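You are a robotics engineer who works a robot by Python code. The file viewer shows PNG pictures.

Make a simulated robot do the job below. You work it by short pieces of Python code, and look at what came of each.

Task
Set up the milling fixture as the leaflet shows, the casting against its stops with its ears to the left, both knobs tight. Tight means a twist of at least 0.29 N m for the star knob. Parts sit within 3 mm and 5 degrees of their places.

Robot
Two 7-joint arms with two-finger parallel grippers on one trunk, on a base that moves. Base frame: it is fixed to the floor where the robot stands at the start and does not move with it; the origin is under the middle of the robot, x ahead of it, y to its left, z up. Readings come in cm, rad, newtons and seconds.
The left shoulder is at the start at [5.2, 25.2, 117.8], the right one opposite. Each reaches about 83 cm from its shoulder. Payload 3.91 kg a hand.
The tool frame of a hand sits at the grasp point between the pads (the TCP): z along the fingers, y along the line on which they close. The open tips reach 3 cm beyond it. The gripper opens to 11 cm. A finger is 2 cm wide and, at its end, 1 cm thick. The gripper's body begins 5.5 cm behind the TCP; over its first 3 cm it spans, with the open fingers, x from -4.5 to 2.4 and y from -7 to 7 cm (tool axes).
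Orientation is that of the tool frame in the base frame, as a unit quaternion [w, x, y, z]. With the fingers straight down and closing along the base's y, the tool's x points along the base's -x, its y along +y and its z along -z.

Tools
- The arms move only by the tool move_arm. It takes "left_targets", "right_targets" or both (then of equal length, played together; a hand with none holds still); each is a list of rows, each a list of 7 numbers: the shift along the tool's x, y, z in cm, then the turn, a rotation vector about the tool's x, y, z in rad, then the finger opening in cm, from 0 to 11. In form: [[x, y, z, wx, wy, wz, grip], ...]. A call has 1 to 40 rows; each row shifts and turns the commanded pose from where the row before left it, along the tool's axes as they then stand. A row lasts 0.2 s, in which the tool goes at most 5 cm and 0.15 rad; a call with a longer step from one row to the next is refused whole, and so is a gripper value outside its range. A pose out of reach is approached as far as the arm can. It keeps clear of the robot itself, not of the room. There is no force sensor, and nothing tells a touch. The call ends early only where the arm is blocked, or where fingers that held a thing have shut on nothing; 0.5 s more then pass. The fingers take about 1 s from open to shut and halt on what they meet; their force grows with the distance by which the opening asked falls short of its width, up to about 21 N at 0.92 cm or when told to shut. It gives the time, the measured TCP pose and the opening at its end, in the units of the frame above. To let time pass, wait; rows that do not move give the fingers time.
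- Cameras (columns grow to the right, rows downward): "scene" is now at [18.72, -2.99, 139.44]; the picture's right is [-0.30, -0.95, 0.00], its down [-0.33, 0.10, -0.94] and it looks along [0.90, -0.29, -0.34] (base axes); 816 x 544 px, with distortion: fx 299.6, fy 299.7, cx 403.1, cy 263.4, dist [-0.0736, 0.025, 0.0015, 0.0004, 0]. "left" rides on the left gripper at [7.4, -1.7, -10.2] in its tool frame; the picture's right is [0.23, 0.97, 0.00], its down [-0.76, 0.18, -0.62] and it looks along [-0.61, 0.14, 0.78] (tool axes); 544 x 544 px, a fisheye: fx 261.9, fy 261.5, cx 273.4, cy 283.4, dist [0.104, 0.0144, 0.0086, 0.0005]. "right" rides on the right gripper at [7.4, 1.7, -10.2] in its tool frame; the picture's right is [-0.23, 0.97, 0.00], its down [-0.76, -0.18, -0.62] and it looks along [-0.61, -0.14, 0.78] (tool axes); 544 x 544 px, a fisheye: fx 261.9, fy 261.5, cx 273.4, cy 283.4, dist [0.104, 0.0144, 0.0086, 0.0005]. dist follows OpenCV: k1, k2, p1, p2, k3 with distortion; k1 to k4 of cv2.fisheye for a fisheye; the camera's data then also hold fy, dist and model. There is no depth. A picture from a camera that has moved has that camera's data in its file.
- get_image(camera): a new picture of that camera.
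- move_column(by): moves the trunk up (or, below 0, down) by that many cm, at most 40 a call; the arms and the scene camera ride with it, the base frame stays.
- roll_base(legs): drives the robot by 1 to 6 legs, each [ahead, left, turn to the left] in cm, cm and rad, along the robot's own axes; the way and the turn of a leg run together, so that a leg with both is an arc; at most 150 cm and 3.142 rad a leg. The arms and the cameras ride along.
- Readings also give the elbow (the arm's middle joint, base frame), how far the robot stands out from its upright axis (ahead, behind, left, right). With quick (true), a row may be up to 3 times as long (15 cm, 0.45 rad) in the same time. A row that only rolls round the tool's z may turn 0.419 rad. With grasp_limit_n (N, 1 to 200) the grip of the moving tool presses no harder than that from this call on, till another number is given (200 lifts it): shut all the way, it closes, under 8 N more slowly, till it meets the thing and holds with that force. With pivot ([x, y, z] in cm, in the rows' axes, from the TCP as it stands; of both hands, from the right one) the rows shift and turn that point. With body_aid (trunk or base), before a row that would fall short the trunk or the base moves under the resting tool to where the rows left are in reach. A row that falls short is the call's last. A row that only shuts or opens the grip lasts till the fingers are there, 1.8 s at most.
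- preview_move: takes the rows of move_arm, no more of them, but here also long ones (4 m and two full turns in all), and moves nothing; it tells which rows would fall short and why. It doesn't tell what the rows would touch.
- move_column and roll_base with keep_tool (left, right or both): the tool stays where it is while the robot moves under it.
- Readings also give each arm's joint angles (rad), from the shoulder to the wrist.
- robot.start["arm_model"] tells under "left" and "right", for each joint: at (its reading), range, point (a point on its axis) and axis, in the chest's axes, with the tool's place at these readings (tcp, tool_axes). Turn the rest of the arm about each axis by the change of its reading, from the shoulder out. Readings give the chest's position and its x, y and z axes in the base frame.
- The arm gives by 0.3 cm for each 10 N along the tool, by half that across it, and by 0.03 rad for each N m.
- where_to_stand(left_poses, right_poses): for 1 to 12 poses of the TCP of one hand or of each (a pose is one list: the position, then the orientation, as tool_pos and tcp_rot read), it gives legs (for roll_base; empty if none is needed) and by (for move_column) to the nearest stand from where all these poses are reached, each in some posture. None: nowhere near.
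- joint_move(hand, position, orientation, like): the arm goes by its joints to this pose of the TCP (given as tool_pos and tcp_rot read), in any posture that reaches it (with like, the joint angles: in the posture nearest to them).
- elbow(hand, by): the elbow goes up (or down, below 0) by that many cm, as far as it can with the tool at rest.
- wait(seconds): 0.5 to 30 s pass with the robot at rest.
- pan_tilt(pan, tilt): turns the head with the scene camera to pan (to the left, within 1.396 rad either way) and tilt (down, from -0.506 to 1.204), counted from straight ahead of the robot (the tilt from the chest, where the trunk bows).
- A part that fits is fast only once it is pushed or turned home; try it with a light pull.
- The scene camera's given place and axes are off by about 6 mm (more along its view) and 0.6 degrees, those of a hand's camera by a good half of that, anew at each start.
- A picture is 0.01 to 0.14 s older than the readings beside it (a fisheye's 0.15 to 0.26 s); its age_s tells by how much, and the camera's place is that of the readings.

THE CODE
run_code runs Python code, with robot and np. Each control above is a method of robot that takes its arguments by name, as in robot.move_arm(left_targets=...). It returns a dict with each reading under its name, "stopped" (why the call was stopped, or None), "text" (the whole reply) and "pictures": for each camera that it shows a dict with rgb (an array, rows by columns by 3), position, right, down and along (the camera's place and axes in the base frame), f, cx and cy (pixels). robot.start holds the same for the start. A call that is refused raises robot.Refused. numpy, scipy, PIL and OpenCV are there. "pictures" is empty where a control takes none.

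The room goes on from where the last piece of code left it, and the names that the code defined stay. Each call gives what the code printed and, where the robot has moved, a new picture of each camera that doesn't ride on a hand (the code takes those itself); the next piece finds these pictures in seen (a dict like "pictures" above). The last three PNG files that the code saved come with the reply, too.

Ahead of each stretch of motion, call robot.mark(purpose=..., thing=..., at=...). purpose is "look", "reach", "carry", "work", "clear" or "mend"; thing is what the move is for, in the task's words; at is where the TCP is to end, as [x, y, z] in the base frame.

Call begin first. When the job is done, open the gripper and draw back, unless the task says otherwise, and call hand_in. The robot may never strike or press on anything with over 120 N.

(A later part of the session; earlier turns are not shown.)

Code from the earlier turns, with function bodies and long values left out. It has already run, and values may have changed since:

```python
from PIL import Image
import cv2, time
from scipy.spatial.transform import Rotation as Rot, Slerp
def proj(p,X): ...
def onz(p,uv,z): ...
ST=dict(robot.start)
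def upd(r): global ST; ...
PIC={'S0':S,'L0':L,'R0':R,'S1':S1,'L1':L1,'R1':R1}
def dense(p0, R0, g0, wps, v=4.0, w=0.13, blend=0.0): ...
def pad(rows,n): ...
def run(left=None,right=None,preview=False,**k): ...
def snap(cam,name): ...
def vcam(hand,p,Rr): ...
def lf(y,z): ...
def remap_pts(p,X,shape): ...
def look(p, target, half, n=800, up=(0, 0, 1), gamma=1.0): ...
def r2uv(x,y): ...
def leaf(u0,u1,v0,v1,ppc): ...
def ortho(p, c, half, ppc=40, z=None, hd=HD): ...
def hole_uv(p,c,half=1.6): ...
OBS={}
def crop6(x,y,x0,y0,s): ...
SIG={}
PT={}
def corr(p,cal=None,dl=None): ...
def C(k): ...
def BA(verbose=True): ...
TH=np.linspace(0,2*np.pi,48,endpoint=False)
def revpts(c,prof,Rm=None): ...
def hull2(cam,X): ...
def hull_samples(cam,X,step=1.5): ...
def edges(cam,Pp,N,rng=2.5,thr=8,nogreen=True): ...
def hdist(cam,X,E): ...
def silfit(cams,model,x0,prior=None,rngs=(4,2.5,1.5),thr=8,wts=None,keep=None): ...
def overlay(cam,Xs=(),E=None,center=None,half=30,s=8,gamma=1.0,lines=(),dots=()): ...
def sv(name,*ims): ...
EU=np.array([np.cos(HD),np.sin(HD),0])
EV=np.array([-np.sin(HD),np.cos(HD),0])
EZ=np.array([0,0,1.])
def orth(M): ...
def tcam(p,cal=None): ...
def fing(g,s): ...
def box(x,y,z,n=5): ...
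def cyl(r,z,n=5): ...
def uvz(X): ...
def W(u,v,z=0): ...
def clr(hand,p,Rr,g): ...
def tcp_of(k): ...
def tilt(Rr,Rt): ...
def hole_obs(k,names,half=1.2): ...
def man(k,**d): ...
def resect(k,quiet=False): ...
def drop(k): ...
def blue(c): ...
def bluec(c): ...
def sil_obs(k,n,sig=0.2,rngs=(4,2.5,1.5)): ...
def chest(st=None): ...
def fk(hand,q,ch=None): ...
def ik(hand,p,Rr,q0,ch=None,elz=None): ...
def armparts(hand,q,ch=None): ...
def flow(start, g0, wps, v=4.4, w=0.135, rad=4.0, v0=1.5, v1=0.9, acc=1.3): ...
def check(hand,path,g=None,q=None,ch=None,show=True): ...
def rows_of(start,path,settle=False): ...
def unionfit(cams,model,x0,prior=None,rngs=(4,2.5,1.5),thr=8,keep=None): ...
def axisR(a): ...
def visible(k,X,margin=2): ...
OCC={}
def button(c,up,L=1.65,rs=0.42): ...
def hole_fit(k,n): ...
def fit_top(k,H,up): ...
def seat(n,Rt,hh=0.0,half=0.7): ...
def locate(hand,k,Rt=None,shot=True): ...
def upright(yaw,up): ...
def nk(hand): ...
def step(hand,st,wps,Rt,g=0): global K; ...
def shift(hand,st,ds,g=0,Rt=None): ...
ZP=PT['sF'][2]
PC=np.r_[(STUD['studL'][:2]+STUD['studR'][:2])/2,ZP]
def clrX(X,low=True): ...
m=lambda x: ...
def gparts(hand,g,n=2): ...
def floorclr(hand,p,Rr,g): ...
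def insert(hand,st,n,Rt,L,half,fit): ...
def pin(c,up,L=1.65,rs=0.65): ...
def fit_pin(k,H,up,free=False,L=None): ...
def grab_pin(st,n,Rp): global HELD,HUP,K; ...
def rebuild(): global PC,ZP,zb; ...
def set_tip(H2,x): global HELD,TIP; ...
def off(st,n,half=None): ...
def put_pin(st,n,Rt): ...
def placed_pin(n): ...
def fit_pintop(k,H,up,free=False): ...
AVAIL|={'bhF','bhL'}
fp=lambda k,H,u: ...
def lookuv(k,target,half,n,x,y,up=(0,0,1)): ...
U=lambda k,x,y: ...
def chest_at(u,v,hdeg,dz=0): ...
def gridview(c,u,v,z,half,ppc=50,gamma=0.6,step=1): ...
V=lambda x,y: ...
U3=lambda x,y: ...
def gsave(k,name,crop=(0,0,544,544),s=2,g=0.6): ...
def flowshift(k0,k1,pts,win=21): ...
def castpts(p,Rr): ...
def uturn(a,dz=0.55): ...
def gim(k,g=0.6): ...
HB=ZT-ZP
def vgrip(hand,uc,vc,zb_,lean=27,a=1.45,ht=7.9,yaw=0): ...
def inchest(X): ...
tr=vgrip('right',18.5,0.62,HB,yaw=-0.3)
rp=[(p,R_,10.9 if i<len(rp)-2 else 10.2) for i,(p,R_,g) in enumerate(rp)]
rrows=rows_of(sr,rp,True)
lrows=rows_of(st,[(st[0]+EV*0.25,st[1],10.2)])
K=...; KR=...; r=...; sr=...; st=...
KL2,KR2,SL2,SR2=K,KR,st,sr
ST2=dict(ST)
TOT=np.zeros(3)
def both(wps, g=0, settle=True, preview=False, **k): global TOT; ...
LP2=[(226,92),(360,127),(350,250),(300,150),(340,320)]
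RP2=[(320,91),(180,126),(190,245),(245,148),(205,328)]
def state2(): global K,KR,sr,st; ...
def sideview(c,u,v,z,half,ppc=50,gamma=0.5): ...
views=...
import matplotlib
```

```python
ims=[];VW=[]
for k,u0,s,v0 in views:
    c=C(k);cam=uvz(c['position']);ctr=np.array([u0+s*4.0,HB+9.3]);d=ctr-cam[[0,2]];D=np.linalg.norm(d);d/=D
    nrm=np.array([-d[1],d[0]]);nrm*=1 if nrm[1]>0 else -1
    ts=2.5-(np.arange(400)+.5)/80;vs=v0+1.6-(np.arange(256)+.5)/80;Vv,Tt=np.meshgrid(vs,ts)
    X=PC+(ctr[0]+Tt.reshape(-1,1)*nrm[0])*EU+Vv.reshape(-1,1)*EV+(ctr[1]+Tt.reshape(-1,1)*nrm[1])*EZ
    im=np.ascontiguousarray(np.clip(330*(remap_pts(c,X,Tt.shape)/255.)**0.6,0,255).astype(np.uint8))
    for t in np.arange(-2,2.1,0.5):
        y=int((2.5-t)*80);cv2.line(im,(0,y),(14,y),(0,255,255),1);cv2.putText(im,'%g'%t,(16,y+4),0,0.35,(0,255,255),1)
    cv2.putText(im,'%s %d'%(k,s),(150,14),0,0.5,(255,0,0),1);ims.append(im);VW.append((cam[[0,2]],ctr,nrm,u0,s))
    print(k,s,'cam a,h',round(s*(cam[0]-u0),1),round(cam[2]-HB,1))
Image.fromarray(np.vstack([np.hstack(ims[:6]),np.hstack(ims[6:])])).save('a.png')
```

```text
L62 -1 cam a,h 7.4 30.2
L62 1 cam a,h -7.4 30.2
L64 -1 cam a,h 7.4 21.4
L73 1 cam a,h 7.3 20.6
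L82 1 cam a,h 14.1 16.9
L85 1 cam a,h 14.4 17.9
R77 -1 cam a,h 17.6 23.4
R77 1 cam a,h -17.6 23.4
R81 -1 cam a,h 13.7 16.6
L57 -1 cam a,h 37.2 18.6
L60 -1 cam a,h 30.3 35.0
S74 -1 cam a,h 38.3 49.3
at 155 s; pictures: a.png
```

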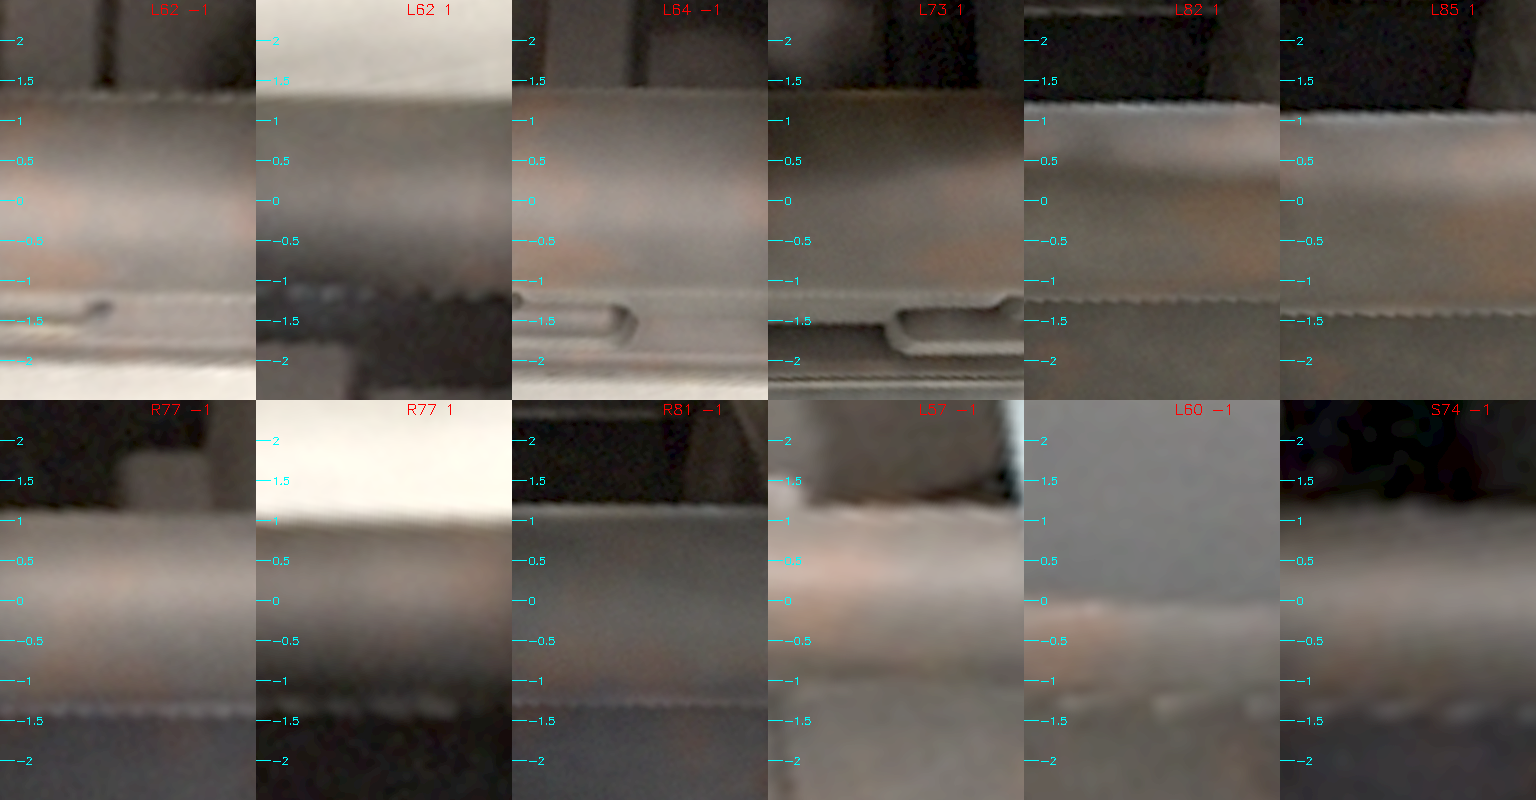

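```python
PHI=32
def rgrip(hand,uc,vc,zb_,phi=PHI,e=0.45,b=0.35,yaw=0,da=0):
    s=1 if hand=='left' else -1;ph=np.radians(phi);Rz=Rot.from_euler('z',np.radians(yaw))
    zt=Rz.apply(-s*np.sin(ph)*EU-np.cos(ph)*EZ);xt=Rz.apply(-EV);Rr=Rot.from_matrix(np.c_[xt,np.cross(zt,xt),zt])
    return W(uc,vc,zb_+9.25)+Rz.apply(EU*s*(3.93+da)+EV*b)+zt*(e-3),Rr
for vs in (4.6,6.6,8.6):
    ql=np.array(ST['left_joint angles'])+[0,0,0,0,0,0,-1.5];qr=np.array(ST['right_joint angles'])+[0,0,0,0,0,0,-1.5]
    for u_,v_,z_,da in ((18.55,vs,HB+7,0.5),(18.55,vs,HB,0.2),(18.55,vs,6,0),(14,0,6,0),(0,0,6,0),(0.3,0.2,1.4,0)):
        a=rgrip('left',u_,v_,z_,da=da);b=rgrip('right',u_,v_,z_,da=da)
        ql,e=ik('left',*a,ql);qr,e2=ik('right',*b,qr);P_=fk('right',qr)[2]
        print(u_,v_,'%.1f'%z_,np.round(ql,2),round(e,2),'%.1f %.1f'%(clrX(a[1].apply(np.vstack(gparts('left',4.6,9)))+a[0]),clrX(np.vstack(armparts('left',ql)))),'|',np.round(qr,2),round(e2,2),'%.1f %.1f'%(clrX(b[1].apply(np.vstack(gparts('right',4.6,9)))+b[0]),clrX(np.vstack(armparts('right',qr)))),np.round(inchest(P_[5]),1))
sv('b.png',gridview(C('L85'),18.5,0.5,0.1,7),gridview(C('R86'),18.5,0.5,0.1,7))
```

```text
18.55 4.6 3.6 [ 2.07  0.14 -1.8   0.54 -0.94  1.96 -0.77] 0.0 16.3 14.1 | [ 2.39 -0.02 -1.91  1.72  1.37 -1.08 -0.07] 0.0 3.5 9.7 [ 38.    7.8 120.5]
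18.55 4.6 -3.4 [ 1.97  0.15 -1.83  0.57 -0.97  1.84 -0.8 ] 0.0 13.1 12.6 | [ 2.28 -0.06 -2.    1.7   1.22 -1.03  0.03] 0.0 2.2 3.6 [ 38.2   7.9 113.5]
18.55 4.6 6.0 [ 2.11  0.16 -1.79  0.59 -0.92  1.98 -0.73] 0.0 17.5 15.1 | [ 2.41 -0.01 -1.86  1.69  1.41 -1.12 -0.12] 0.0 5.0 12.0 [ 38.4   7.9 122.9]
14 0 6.0 [ 2.12  0.16 -1.76  0.8  -0.87  1.87 -0.53] 0.0 13.9 15.5 | [ 2.45  0.16 -1.88  1.94  1.36 -1.12 -0.03] 0.0 5.9 13.2 [ 35.7   2.1 122.9]
0 0 6.0 [ 2.19  0.36 -1.73  1.55 -0.8   1.55 -0.1 ] 0.0 7.6 15.3 | [ 2.56  0.2  -1.79  2.41  1.35 -1.25  0.37] 0.0 7.6 18.0 [ 22.5  -2.6 122.9]
0.3 0.2 1.4 [ 2.12  0.37 -1.78  1.56 -0.86  1.48 -0.13] 0.0 4.0 12.8 | [ 2.46  0.14 -1.89  2.41  1.18 -1.25  0.47] 0.0 6.2 14.0 [ 22.7  -2.3 118.3]
18.55 6.6 3.6 [ 2.08  0.23 -1.8   0.67 -0.94  1.93 -0.74] 0.0 17.1 16.1 | [ 2.39 -0.07 -1.89  1.68  1.38 -1.1  -0.06] 0.0 2.9 9.2 [ 37.3   9.7 120.5]
18.55 6.6 -3.4 [ 1.98  0.24 -1.83  0.69 -0.97  1.82 -0.77] 0.0 14.0 14.8 | [ 2.27 -0.12 -2.    1.66  1.24 -1.04  0.04] 0.0 1.2 2.8 [ 37.6   9.8 113.5]
18.55 6.6 6.0 [ 2.12  0.24 -1.79  0.71 -0.92  1.95 -0.7 ] 0.0 18.2 17.0 | [ 2.4  -0.06 -1.85  1.65  1.42 -1.13 -0.11] 0.0 4.6 11.6 [ 37.8   9.8 122.9]
14 0 6.0 [ 2.12  0.16 -1.76  0.8  -0.87  1.87 -0.53] 0.0 13.9 15.5 | [ 2.45  0.16 -1.88  1.94  1.36 -1.13 -0.03] 0.0 5.9 13.2 [ 35.7   2.1 122.9]
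0 0 6.0 [ 2.19  0.36 -1.74  1.55 -0.8   1.54 -0.1 ] 0.0 7.6 15.3 | [ 2.56  0.2  -1.79  2.41  1.35 -1.25  0.37] 0.0 7.6 18.0 [ 22.5  -2.6 122.9]
0.3 0.2 1.4 [ 2.12  0.37 -1.78  1.56 -0.86  1.48 -0.13] 0.0 4.0 12.8 | [ 2.46  0.14 -1.89  2.41  1.18 -1.25  0.47] 0.0 6.2 14.0 [ 22.7  -2.3 118.3]
18.55 8.6 3.6 [ 2.09  0.3  -1.8   0.76 -0.94  1.91 -0.72] 0.0 18.0 17.7 | [ 2.39 -0.13 -1.88  1.63  1.39 -1.11 -0.05] 0.0 2.9 9.0 [ 36.6  11.5 120.5]
18.55 8.6 -3.4 [ 1.99  0.31 -1.83  0.78 -0.97  1.8  -0.76] 0.0 15.1 16.6 | [ 2.27 -0.17 -1.99  1.61  1.25 -1.04  0.04] 0.0 0.7 2.6 [ 36.9  11.6 113.5]
18.55 8.6 6.0 [ 2.13  0.31 -1.79  0.8  -0.92  1.94 -0.69] 0.0 18.5 18.5 | [ 2.4  -0.12 -1.84  1.6   1.43 -1.14 -0.1 ] 0.0 4.6 11.4 [ 37.1  11.7 122.9]
14 0 6.0 [ 2.12  0.16 -1.76  0.8  -0.87  1.87 -0.53] 0.0 13.9 15.5 | [ 2.45  0.16 -1.88  1.94  1.36 -1.13 -0.03] 0.0 5.9 13.2 [ 35.7   2.1 122.9]
0 0 6.0 [ 2.19  0.36 -1.74  1.55 -0.8   1.54 -0.1 ] 0.0 7.6 15.3 | [ 2.56  0.2  -1.78  2.41  1.35 -1.25  0.37] 0.0 7.6 18.0 [ 22.5  -2.6 122.9]
0.3 0.2 1.4 [ 2.13  0.37 -1.78  1.56 -0.86  1.48 -0.13] 0.0 4.0 12.8 | [ 2.46  0.14 -1.89  2.41  1.18 -1.25  0.47] 0.0 6.2 14.0 [ 22.7  -2.3 118.3]
at 155 s; pictures: b.png
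```

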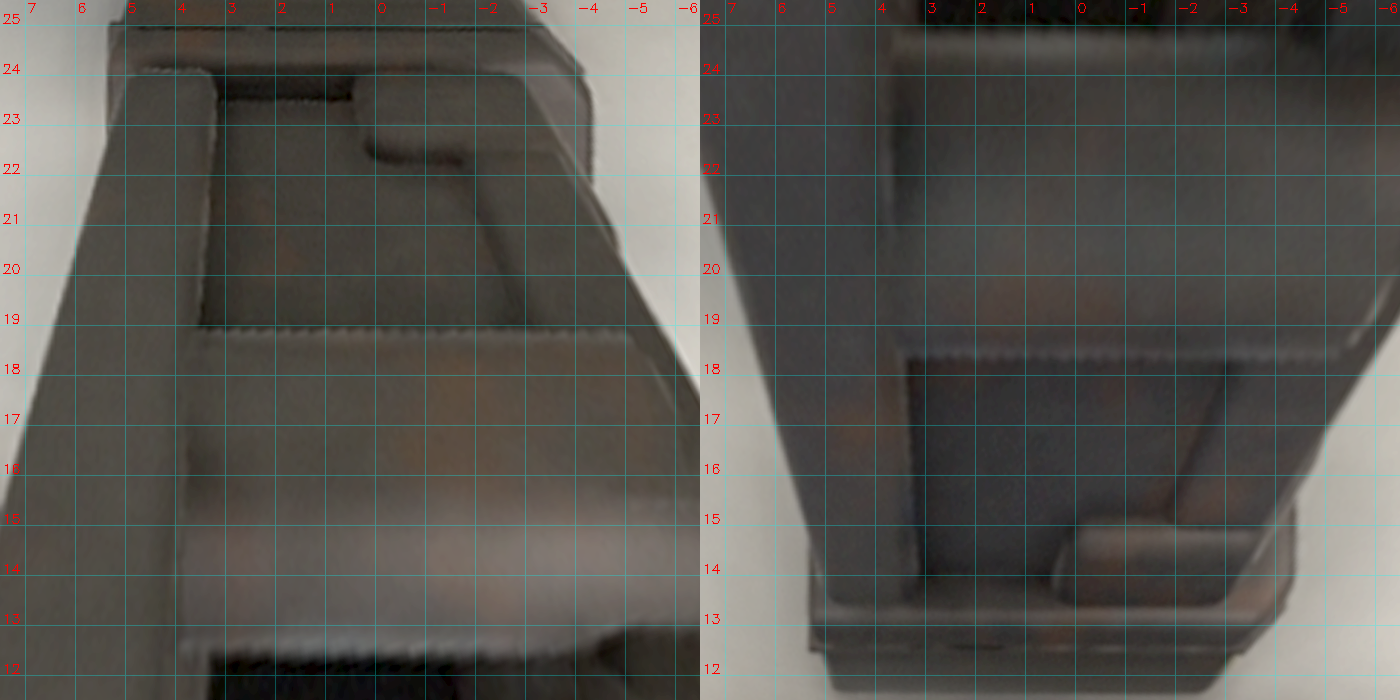

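```python
def lk(k0,k1,pts,win=31):
    a=cv2.GaussianBlur(cv2.cvtColor(gim(k0),cv2.COLOR_RGB2GRAY),(0,0),0.8);b=cv2.GaussianBlur(cv2.cvtColor(gim(k1),cv2.COLOR_RGB2GRAY),(0,0),0.8)
    b=np.clip(b*(a.mean()/b.mean()),0,255).astype(np.uint8)
    p=np.array(pts,np.float32).reshape(-1,1,2);q,s,e=cv2.calcOpticalFlowPyrLK(a,b,p,None,winSize=(win,win),maxLevel=2)
    return np.round((q-p).reshape(-1,2),2).tolist()
f2=lambda L:[[round(x,2) for x in p] for p in L]
print('bg L83-85',f2(lk('L83','L85',[(410,210),(435,288),(135,205),(50,245)])),'cast',f2(lk('L83','L85',[(228,88),(358,120),(300,140)],21)))
print('bg R84-86',f2(lk('R84','R86',[(135,50),(120,192),(60,275),(480,35)])),'cast',f2(lk('R84','R86',[(318,85),(182,118),(245,138)],21)))
print('bg L66-68',f2(lk('L66','L68',[(408,280),(340,51),(484,320),(100,254)])),'cast',f2(lk('L66','L68',[(226,122),(345,152),(336,262)],21)))
for ks,hd in ((['L64','L66','L68'],'left'),(['L69','L70','L72','L73'],'left'),(['L82','L83','L85'],'left'),(['R81','R84','R86'],'right')):
    s0=PIC[ks[0]]['st']
    for k in ks:
        s=PIC[k]['st'];print(k,'FK fixed chest',uvz(fk(hd,s[hd+'_joint angles'],chest(s0))[0]),'tool',uvz(s[hd+'_tool_pos']),s['chest position'],s['chest axes'][0],s['chest axes'][1][2],s['time_s'])
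```

```text
bg L83-85 [[-0.57, -1.5], [-0.13, -1.03], [0.77, -0.92], [0.82, -0.74]] cast [[0.54, -1.33], [-0.33, -1.34], [0.41, -1.37]]
bg R84-86 [[-0.39, -1.18], [0.06, -0.6], [0.31, -0.5], [-0.89, -1.0]] cast [[-0.48, -0.8], [-0.02, -0.58], [-0.04, -0.59]]
bg L66-68 [[-0.95, -1.55], [-0.72, 0.99], [-0.62, -1.0], [7.29, -0.53]] cast [[0.85, -0.26], [-0.87, -0.69], [-1.58, -3.55]]
L64 FK fixed chest [36.535 23.244  7.486] tool [36.602 23.27   7.551] [23.21, -19.95, 118.6] [0.8315, -0.4047, -0.3806] 0.0004 123.5
L66 FK fixed chest [35.79  23.292  9.936] tool [35.904 23.564  9.871] [23.41, -19.97, 118.65] [0.8311, -0.4046, -0.3816] -0.0007 124.9
L68 FK fixed chest [35.782 23.319 10.111] tool [35.863 23.489  9.941] [23.4, -19.94, 118.64] [0.831, -0.4048, -0.3815] -0.0009 125.9
L69 FK fixed chest [36.469 23.39   6.397] tool [36.477 23.397  6.401] [23.23, -19.91, 118.58] [0.8313, -0.4048, -0.3808] 0.0001 128.2
L70 FK fixed chest [35.135 27.814  6.246] tool [35.245 27.907  6.461] [23.18, -19.86, 118.81] [0.8319, -0.4049, -0.3794] 0.0 130.1
L72 FK fixed chest [18.216 23.667  6.642] tool [18.285 23.826  6.671] [23.23, -19.79, 118.67] [0.8314, -0.405, -0.3805] -0.0008 134.9
L73 FK fixed chest [18.462  0.471  6.13 ] tool [18.627  0.649  6.691] [23.3, -19.66, 118.99] [0.8334, -0.406, -0.3749] -0.0012 138.1
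L82 FK fixed chest [21.383  0.645  7.355] tool [21.398  0.709  7.421] [23.21, -19.86, 118.52] [0.8308, -0.4045, -0.3822] -0.0003 151.9
L83 FK fixed chest [21.349  0.569  8.428] tool [21.542  0.504  8.301] [23.38, -19.87, 118.53] [0.8301, -0.4042, -0.3842] -0.0004 153.6
L85 FK fixed chest [21.41   0.539  8.561] tool [21.524  0.482  8.431] [23.35, -19.86, 118.54] [0.8302, -0.4042, -0.3839] -0.0004 154.6
R81 FK fixed chest [15.636  0.593  7.489] tool [15.733  0.706  7.571] [23.21, -19.86, 118.52] [0.8308, -0.4045, -0.3822] -0.0003 151.9
R84 FK fixed chest [15.643  0.615  8.647] tool [15.941  0.558  8.601] [23.38, -19.87, 118.53] [0.8301, -0.4042, -0.3842] -0.0004 153.6
R86 FK fixed chest [15.684  0.586  8.66 ] tool [15.951  0.559  8.641] [23.35, -19.86, 118.54] [0.8302, -0.4042, -0.3839] -0.0004 154.6
at 155 s; pictures: none, as the robot has not moved
```

```python
robot.mark(purpose='mend',thing='casting',at=W(21,5.2,8.4).tolist())
r=both([[-0.6,4.7,1.5],[-0.6,4.75,1.1]],v=1.3,v0=0.6,v1=0.4,acc=0.4,rad=0.3,settle=False)
r=run([[0,0,0,0,0,0,10.4]]*2,[[0,0,0,0,0,0,10.4]]*2)
state2()
sv('b.png',gridview(C(K),18,5,0.1,7),gridview(C(KR),18,5,0.1,7))
```

```text
t=156.2 stopped=None
 left pos [76.13, -30.31, 98.03] q [-0.014, 0.971, -0.059, -0.231] gap 9.1 j [2.051, 0.316, -1.869, 1.005, -0.963, 1.655, 0.97]
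 right pos [70.53, -29.57, 98.1] q [0.232, 0.058, 0.971, -0.014] gap 9.09 j [2.236, -0.093, -1.96, 1.527, 1.384, -1.049, 1.395]
 !! left joints allow a turn about the tool's z of: [4.014, -2.269]
 !! right joints allow a turn about the tool's z of: [2.269, -4.363]
t=157.0 stopped=None
 left pos [75.98, -30.25, 97.89] q [-0.014, 0.971, -0.059, -0.232] gap 10.39 j [2.047, 0.321, -1.869, 1.016, -0.965, 1.648, 0.974]
 right pos [70.39, -29.49, 97.92] q [0.233, 0.058, 0.971, -0.014] gap 10.39 j [2.234, -0.096, -1.962, 1.531, 1.377, -1.047, 1.405]
 !! left joints allow a turn about the tool's z of: [4.014, -2.269]
 !! right joints allow a turn about the tool's z of: [2.269, -4.363]
L87 R88 cmd [-0.6   4.75  1.1 ] 
 left [-0.627  4.73   1.225] [-0.492  4.463  1.11 ] [ 0.837 -1.268 -3.991] 
 right [-0.344  4.611  0.957] [-0.467  4.597  0.99 ] [ 0.473 -0.271 -3.359]
[[  8.31 -12.31   0.99  -9.81  -4.06   0.99]
 [  2.69 -12.31   1.    -2.44  -4.56   1.  ]
 [-12.31   3.06   0.51   1.19  12.31   0.76]
 [  7.31 -12.31   0.82  -6.44  -6.31   0.93]
 [ 12.31  -5.69   0.68 -12.31   3.56   0.68]]
at 157 s; pictures: scene, b.png
```

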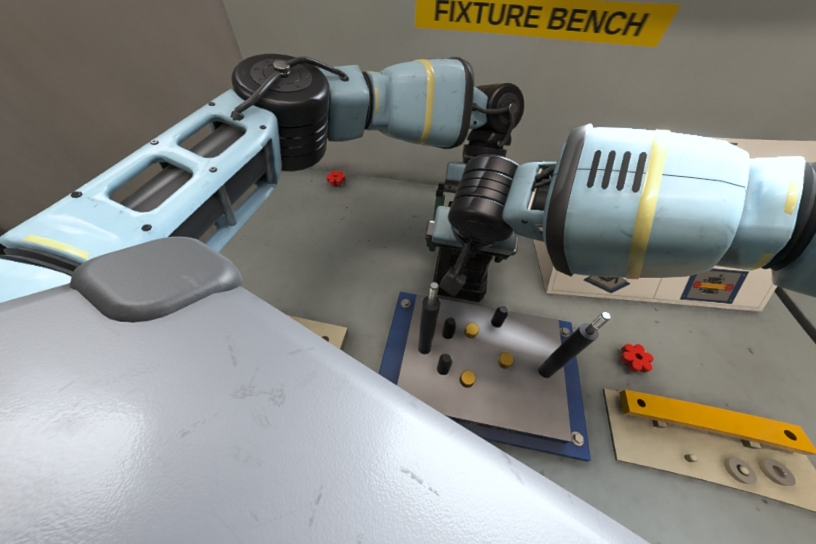

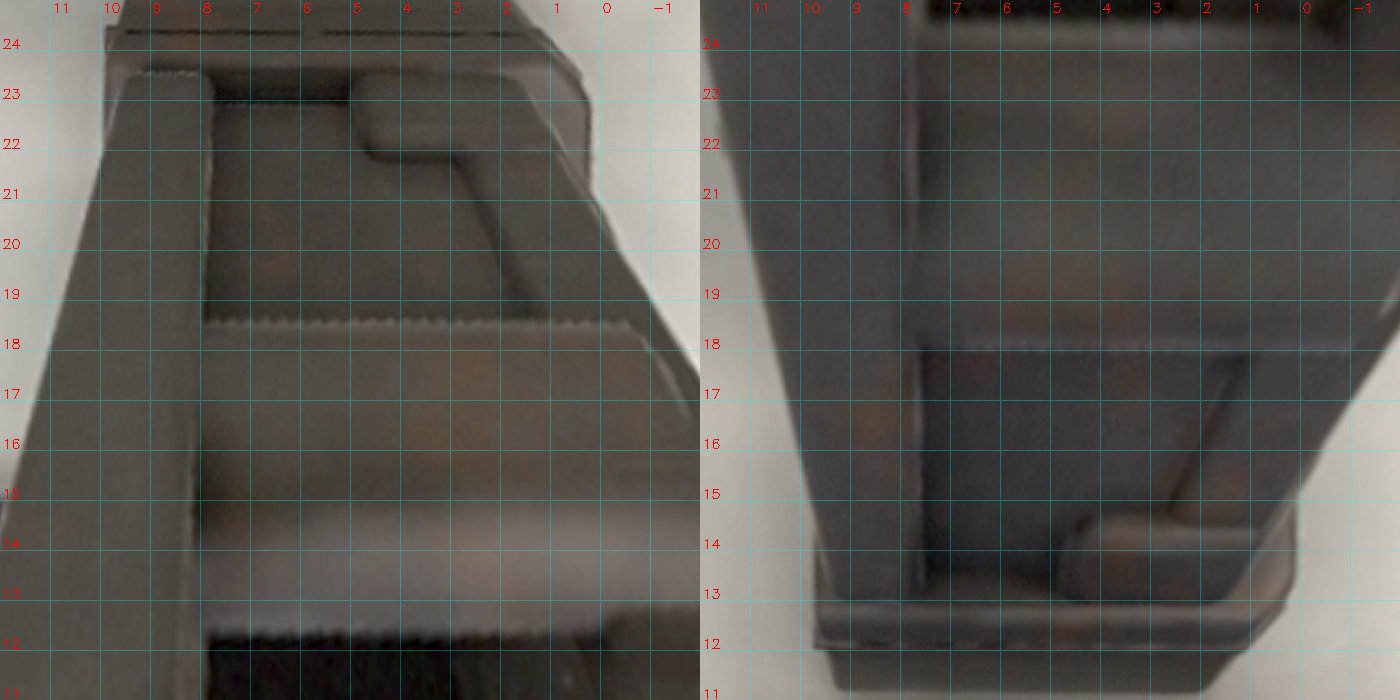

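```python
uc,vc,yc=18.27,4.95,-0.5
def regrip_path(hand,s0):
    s=1 if hand=='left' else -1
    p1,R1=vgrip(hand,uc,vc,HB,lean=26,a=3.6,ht=15.8,yaw=yc)
    p2,R2=rgrip(hand,uc,vc,HB+8.0,phi=27,yaw=yc,da=1.2)
    pm=(p1+p2)/2+EZ*0.5+EU*s*0.6;Rm=Slerp([0,1],Rot.concatenate([R1,R2]))(0.4)
    p3,R3=rgrip(hand,uc,vc,HB+3.3,phi=31,yaw=yc,da=0.45)
    return dense(s0[0],s0[1],10.4,[(p1,R1,10.4,2.0)])+dense(p1,R1,10.4,[(pm,Rm,5.0)],w=0.13)+dense(pm,Rm,5.0,[(p2,R2,4.6)],w=0.14)+dense(p2,R2,4.6,[(p3,R3,4.6,1.7)])
lp,rp=regrip_path('left',st),regrip_path('right',sr);print(len(lp),len(rp))
check('left',lp);check('right',rp)
from scipy.spatial import cKDTree
def castcloud(uc,vc,z):
    X=np.vstack([box((-5.4,-2.35),(2.75,4.55),(3,14.45),20),box((2.35,5.4),(2.75,4.55),(3,14.45),20),box((-2.4,2.4),(2.75,4.55),(3,12.5),20),box((-3.4,3.4),(-4.55,-1.3),(3,12.4),20),box((2.7,5.2),(-3,3),(8,10.5),15),box((-5.2,-2.7),(-3,3),(8,10.5),15)])
    return W(uc,vc,z)+X[:,:1]*EU+X[:,1:2]*EV+X[:,2:]*EZ
T=cKDTree(castcloud(uc,vc,HB))
for a,b in zip(lp,rp):
    A=a[1].apply(np.vstack(gparts('left',a[2],7)))+a[0];B=b[1].apply(np.vstack(gparts('right',b[2],7)))+b[0]
    print('%.1f/%.1f/%.1f'%(T.query(A)[0].min(),T.query(B)[0].min(),cKDTree(A).query(B)[0].min()),end=' ')
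lrows,rrows=rows_of(st,lp,True),rows_of(sr,rp,True)
print();run(lrows,rrows,preview=True)
```

```text
19 19
n 19 hand [11.6 12.7 14.  15.4 15.4 15.5 15.8 16.2 16.7 16.8 16.8 16.9 16.9 16.9 17.  17.1 16.  15.1 14.2] 
 arm [17.5 17.5 17.4 17.2 17.  16.8 16.6 16.4 16.1 16.  15.9 15.9 15.8 15.7 15.6 15.6 15.  14.5 13.8] 
 ikerr 0.00 q [ 1.987  0.184 -1.7    0.623 -1.067  1.903 -0.749] elbow [ 67.054  -9.77  118.249]
n 19 hand [1.  0.6 1.5 2.8 3.1 3.7 4.6 4.8 4.2 4.  4.  4.3 4.4 4.3 4.  3.8 3.1 2.4 2.3] 
 arm [ 7.2  8.6  9.8 11.2 11.3 11.4 11.4 11.6 11.7 11.6 11.6 11.6 11.6 11.5 11.5 11.5  9.8  8.   6.3] 
 ikerr 0.00 q [ 2.344 -0.064 -1.968  1.694  1.331 -1.044 -0.017] elbow [ 43.787 -52.574 129.035]
0.4/0.4/2.1 0.5/0.5/3.2 0.7/0.7/4.3 1.1/1.1/5.4 0.9/0.9/4.6 1.0/1.0/4.2 1.3/1.3/4.0 1.6/1.6/4.1 1.9/1.9/4.5 1.9/1.9/4.0 1.9/1.9/3.7 2.0/1.9/3.5 2.0/2.0/3.4 2.2/2.1/3.4 2.4/2.3/3.5 2.5/2.5/3.8 2.0/1.9/3.3 1.5/1.4/2.9 1.0/1.0/2.5 
21 rows: every row is in reach
at 157 s; pictures: scene
```

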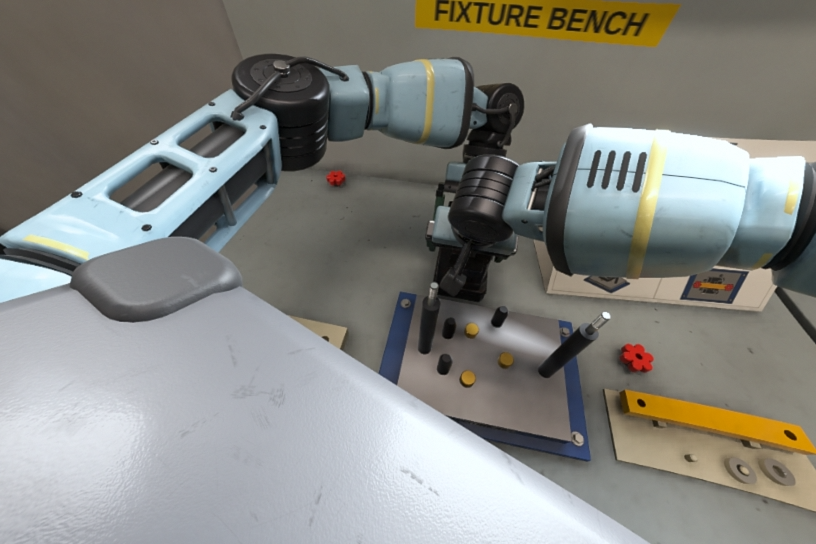

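```python
def regrip2(hand,s0):
    s1=(s0[0]+EZ*4.2,s0[1]);return dense(s0[0],s0[1],10.4,[(s1[0],s1[1],10.4,2.1)])+regrip_path(hand,s1)
lp,rp=regrip2('left',st),regrip2('right',sr);print(len(lp),len(rp))
check('right',rp)
robot.mark(purpose='reach',thing='casting',at=rgrip('left',uc,vc,HB)[0].tolist())
r=run(rows_of(st,lp,True),rows_of(sr,rp,True));print(r['left_elbow'],r['right_elbow'])
K=nk('left');snap('left',K);st=tcp_of(K);KR=nk('right');sr=locate('right',KR,rp[-1][1]);print(K,KR,uvz(st[0]),uvz(lp[-1][0]),tilt(st[1],lp[-1][1]),uvz(rp[-1][0]))
def rail(s,uc,vc,z,r=1.24):
    return np.vstack([W(uc+s*3.93,vc+b,z+9.25)+r*(np.cos(TH)[:,None]*EU+np.sin(TH)[:,None]*EZ) for b in (-1.3,2.75)])
def castlines(uc,vc,z):
    Q=lambda pts:np.array([W(uc+a,vc+b,z+h_) for a,b,h_ in pts])
    return [Q([(1.4,-3.7,12.53),(-1.4,-3.7,12.53),(-1.4,-2.2,12.53),(1.4,-2.2,12.53),(1.4,-3.7,12.53)]),Q([(1.4,2.78,12.53),(-1.4,2.78,12.53),(-1.4,4.43,12.53),(1.4,4.43,12.53),(1.4,2.78,12.53)]),
      Q([(5.75,-3.9,2.4),(5.75,4.9,2.4),(-5.75,4.9,2.4),(-5.75,-3.9,2.4)])]
for k,nm in ((K,'l.png'),(KR,'r.png')):
    Image.fromarray(overlay(C(k),[rail(1,uc,vc,HB),rail(-1,uc,vc,HB)],lines=castlines(uc,vc,HB),center=(272,220),half=170,s=3,gamma=.5)).save(nm)
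```

```text
19 19
n 19 hand [1.4 1.5 2.  2.8 3.1 3.7 4.6 4.8 4.2 4.  4.  4.3 4.4 4.3 4.  3.8 3.1 2.4 2.3] 
 arm [ 7.7  9.5 10.4 11.2 11.3 11.4 11.4 11.6 11.7 11.6 11.6 11.6 11.6 11.5 11.5 11.5  9.8  8.   6.3] 
 ikerr 0.00 q [ 2.344 -0.064 -1.967  1.694  1.331 -1.044 -0.017] elbow [ 43.788 -52.577 129.03 ]
t=161.4 stopped=None
 left pos [79.06, -30.62, 100.67] q [-0.179, -0.638, 0.723, 0.198] gap 4.65 j [1.976, 0.187, -1.663, 0.628, -1.098, 1.908, -0.744]
 right pos [67.57, -28.87, 100.8] q [0.178, -0.642, 0.719, -0.2] gap 4.74 j [2.354, -0.063, -1.97, 1.712, 1.332, -1.04, -0.007]
 !! left joints allow a turn about the tool's z of: [2.269, -3.84]
 !! right joints allow a turn about the tool's z of: [3.84, -2.967]
[67.14, -9.59, 118.23] [43.82, -52.34, 129.57]
R90 del [ 0.032 -0.156 -0.13 ] [-2.02  -0.176  1.214] res {'bhB': 0.06, 'bhL': 0.09, 'gsB': 0.24}
 tcp [ 67.48  -29.048 100.819] uvz [12.325  5.417 11.46 ] tilt [-3.621 -0.871  9.464]
L89 R90 [24.065  5.119 11.335] [23.966  5.25  11.356] [-6.549  0.339 -1.436] [12.58   5.35  11.356]
at 161 s; pictures: scene, l.png, r.png
```

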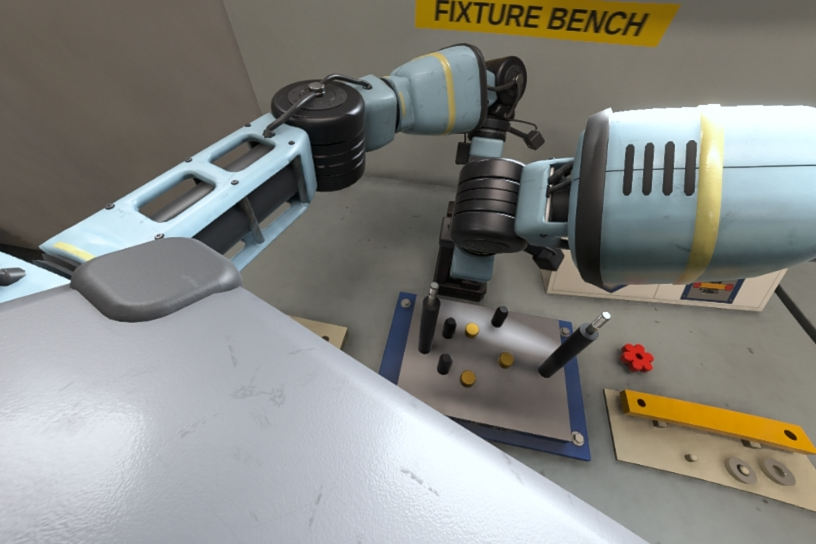

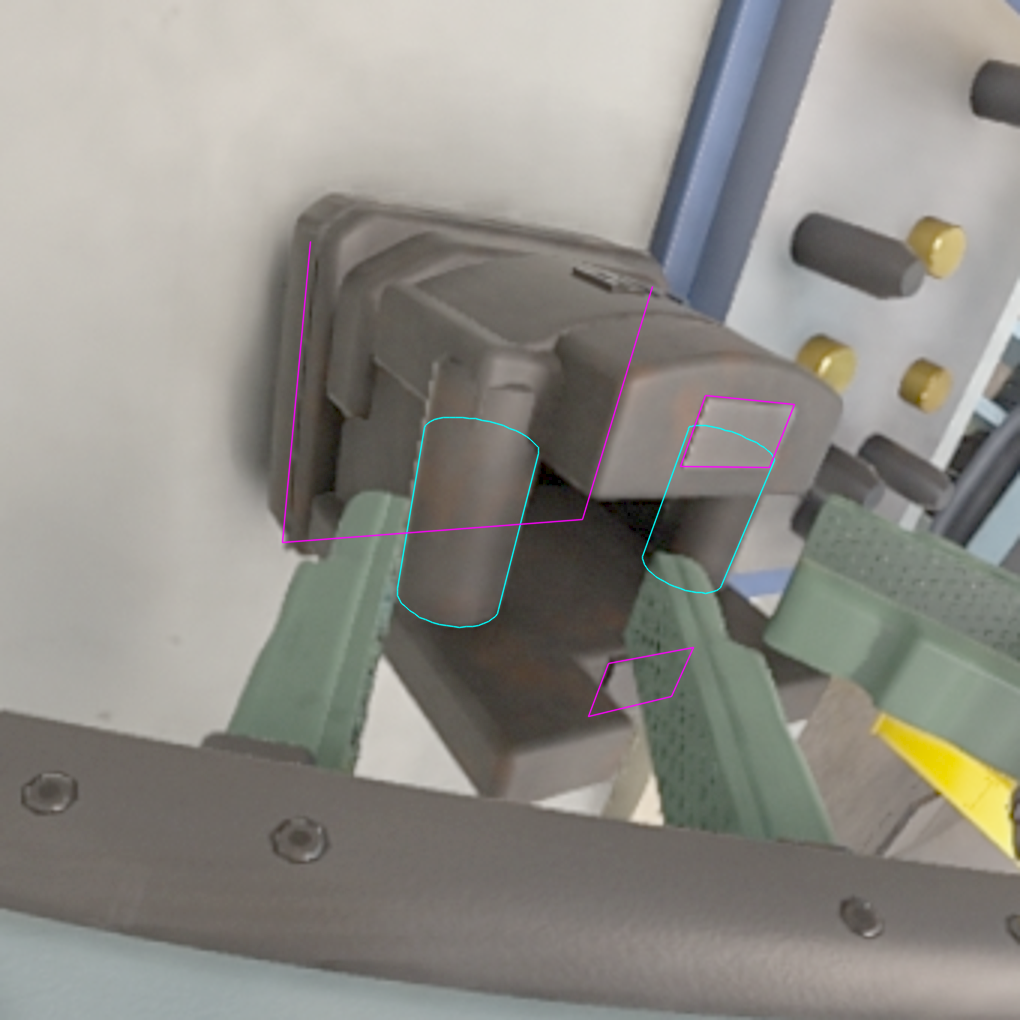

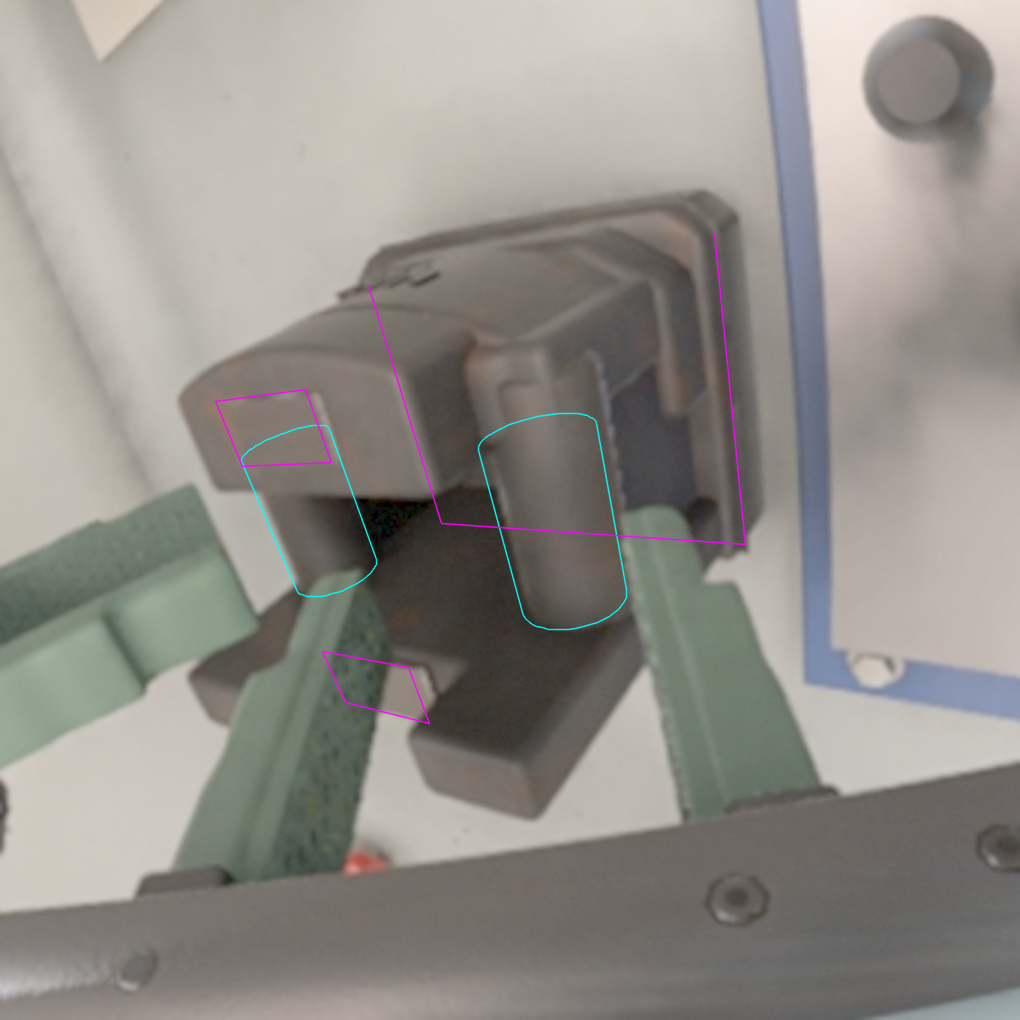

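```python
locate('right','R76',shot=False)
man('R76',barL=(469,253),barR=(216,316),trayFL=(501,118),trayFR=(146,220),blueFR=(566,92),blueFL=(1018,96),stFR=(630,110),stFL=(997,116),leafBL=(638,438),leafBR=(252,530),knobR=(464,359))
man('R58',barL=(584,587),barR=(471,146),trayFR=(671,9))
man('R77',leafBL=(310,358))
def barhole(k,n):
    c=C(k);m=lambda x:revpts([x[0],x[1],PT[n][2]],[(x[2],0)]);x0=onz(c,OBS[(k,n)],PT[n][2]) if (k,n) in OBS else PT[n]
    x,Es,e=silfit([c],m,[x0[0],x0[1],0.62],rngs=(2.5,1.2));OBS[(k,n)]=proj(c,[x[0],x[1],PT[n][2]]);SIG[(k,n)]=0.2;return round(2*x[2],2),round(e,2)
for k in ['R76','R58']:
    resect(k,True)
    for n in ['barL','barR']: print(k,n,barhole(k,n))
for k,n in [('L28','barL'),('L15','barL'),('S63','barL'),('S2','barL'),('S2','barR')]: print(k,n,barhole(k,n))
locate('left','L89',shot=False)
for k in ['R79','R81']: pass
rebuild()
for k in ['R58','R76','R77','R90','L89']: resect(k)
st=tcp_of('L89');sr=tcp_of('R90');print(uvz(st[0]),uvz(sr[0]),uvz(PT['barL']),uvz(PT['barR']))
ZT=ZP-3.38
sv('a.png',*[overlay(C(k),[rail(1,uc,vc,HB),rail(-1,uc,vc,HB)],lines=castlines(uc,vc,HB)+[s_[1].apply(fing(g+0.25,s))+s_[0] for s in (1,-1)],center=(272,220),half=110,s=4,gamma=.5) for k,s_,g in (('L89',st,4.65),('R90',sr,4.74))])
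```

```text
R76 del [-0.077  0.079  0.017] [1.432 0.644 3.414] res {'bhF': 0.29, 'bhL': 0.04, 'gsB': 0.28, 'gsF': 0.28, 'gsR': 0.07}
 tcp [ 49.393 -52.522 117.387] uvz [ -3.026 -19.931  28.028] tilt 
R76 barL (np.float64(1.12), np.float64(0.03))
R76 barR (np.float64(1.09), np.float64(0.06))
R58 barL (np.float64(1.12), np.float64(0.03))
R58 barR (np.float64(1.2), np.float64(0.05))
L28 barL (np.float64(1.17), np.float64(0.09))
L15 barL (np.float64(1.16), np.float64(0.06))
S63 barL (np.float64(1.16), np.float64(0.07))
S2 barL (np.float64(1.13), np.float64(0.03))
S2 barR (np.float64(1.11), np.float64(0.04))
L89 del [ 0.061  0.047 -0.052] [-0.685  0.459  0.979] res {'bhB': 0.17, 'bhF': 0.19, 'bhL': 0.52, 'gsB': 0.51, 'gsF': 0.22, 'gsR': 0.32}
 tcp [ 79.163 -30.621 100.639] uvz [24.11  5.16 11.28] tilt 
scene [ 0.066 -0.182 -0.569] [ 3.148  7.323 -1.188] sd [0.063 0.084 0.063] [1.603 1.181 1.162]
left [-0.29   0.256 -0.191] [-3.288  7.881 -1.355] sd [0.018 0.027 0.033] [0.865 0.634 0.719]
right [ 0.324 -0.163  0.337] [ 3.688 -1.424 -3.477] sd [0.05  0.062 0.049] [1.789 1.454 1.309]
cost 444.27718045839686 dof 757
frame shift [ 0.008 -0.004 -0.009]
R58 del [ 0.033  0.026 -0.008] [ 1.168 -1.098  0.123] res {'barL': 0.05, 'barR': 0.07, 'trayFR': 0.85}
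R76 del [-0.021  0.083 -0.018] [ 2.732 -0.052  2.616] res {'bhF': 0.09, 'bhL': 0.05, 'gsB': 0.06, 'gsF': 0.09, 'gsR': 0.17, 'barL': 0.12, 'barR': 0.08, 'trayFL': 0.57, 'trayFR': 0.74, 'blueFR': 0.27, 'blueFL': 0.82, 'stFR': 0.85, 'stFL': 0.32, 'leafBL': 0.03, 'leafBR': 0.97, 'knobR': 0.7}
R77 del [ 0.028 -0.062  0.031] [-0.874 -0.417 -0.3  ] res {'bhB': 0.01, 'leafBL': 0.14}
R90 del [-0.005 -0.07  -0.052] [-0.83   0.089 -1.345] res {'bhB': 0.04, 'bhL': 0.06, 'gsB': 0.02}
L89 del [0.051 0.024 0.006] [-0.63  -0.266 -0.226] res {'bhB': 0.03, 'bhF': 0.07, 'bhL': 0.3, 'gsB': 0.44, 'gsF': 0.12, 'gsR': 0.06}
[24.108  5.149 11.343] [12.284  5.493 11.552] [ -2.114 -23.5    -0.024] [ -2.16  -42.511  -0.026]
at 161 s; pictures: a.png
```

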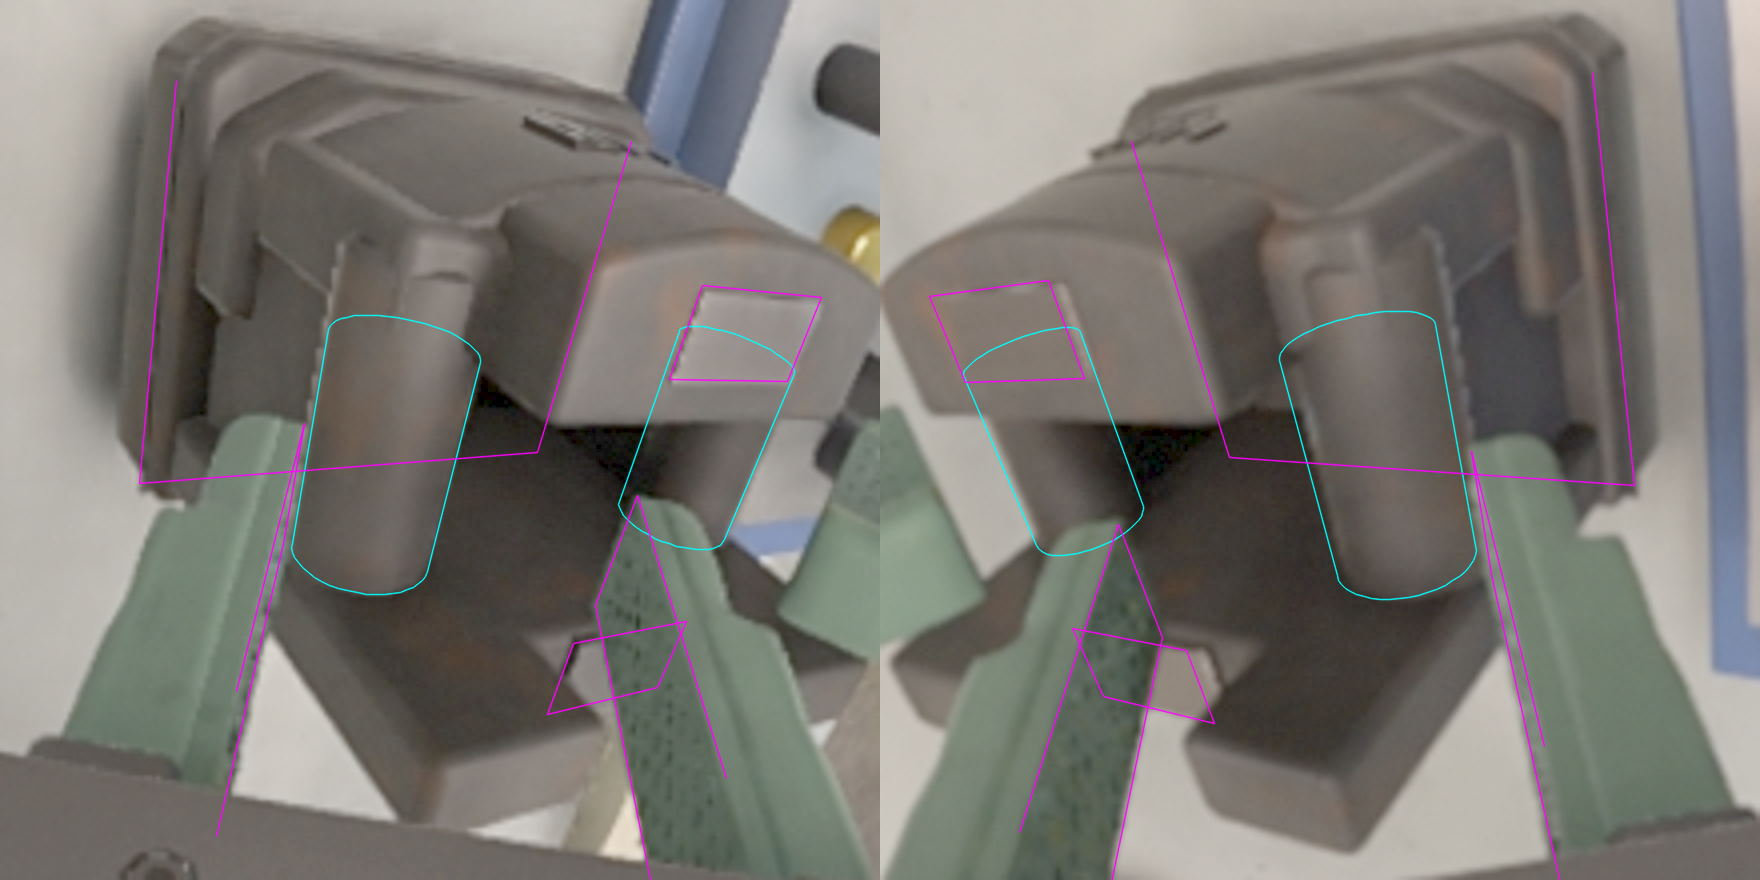

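```python
import inspect
print(AVAIL, OCC if 'OCC' in globals() else None)
pl=snap('left','tmpL');pr=snap('right','tmpR');ps=snap('scene','tmpS')
Image.fromarray(np.hstack([pl['rgb'],pr['rgb']])).resize((2176,1088),Image.BICUBIC).save('/tmp/a.png')
Image.fromarray(ps['rgb']).resize((1632,1088),Image.BICUBIC).save('/tmp/b.png')
```

```text
{'k2', 'bhF', 'bhB', 'gsF', 'bhL', 'k0', 'gsB', 'k1', 'gsR'} {'left': []}
at 161 s; pictures: b.png
```

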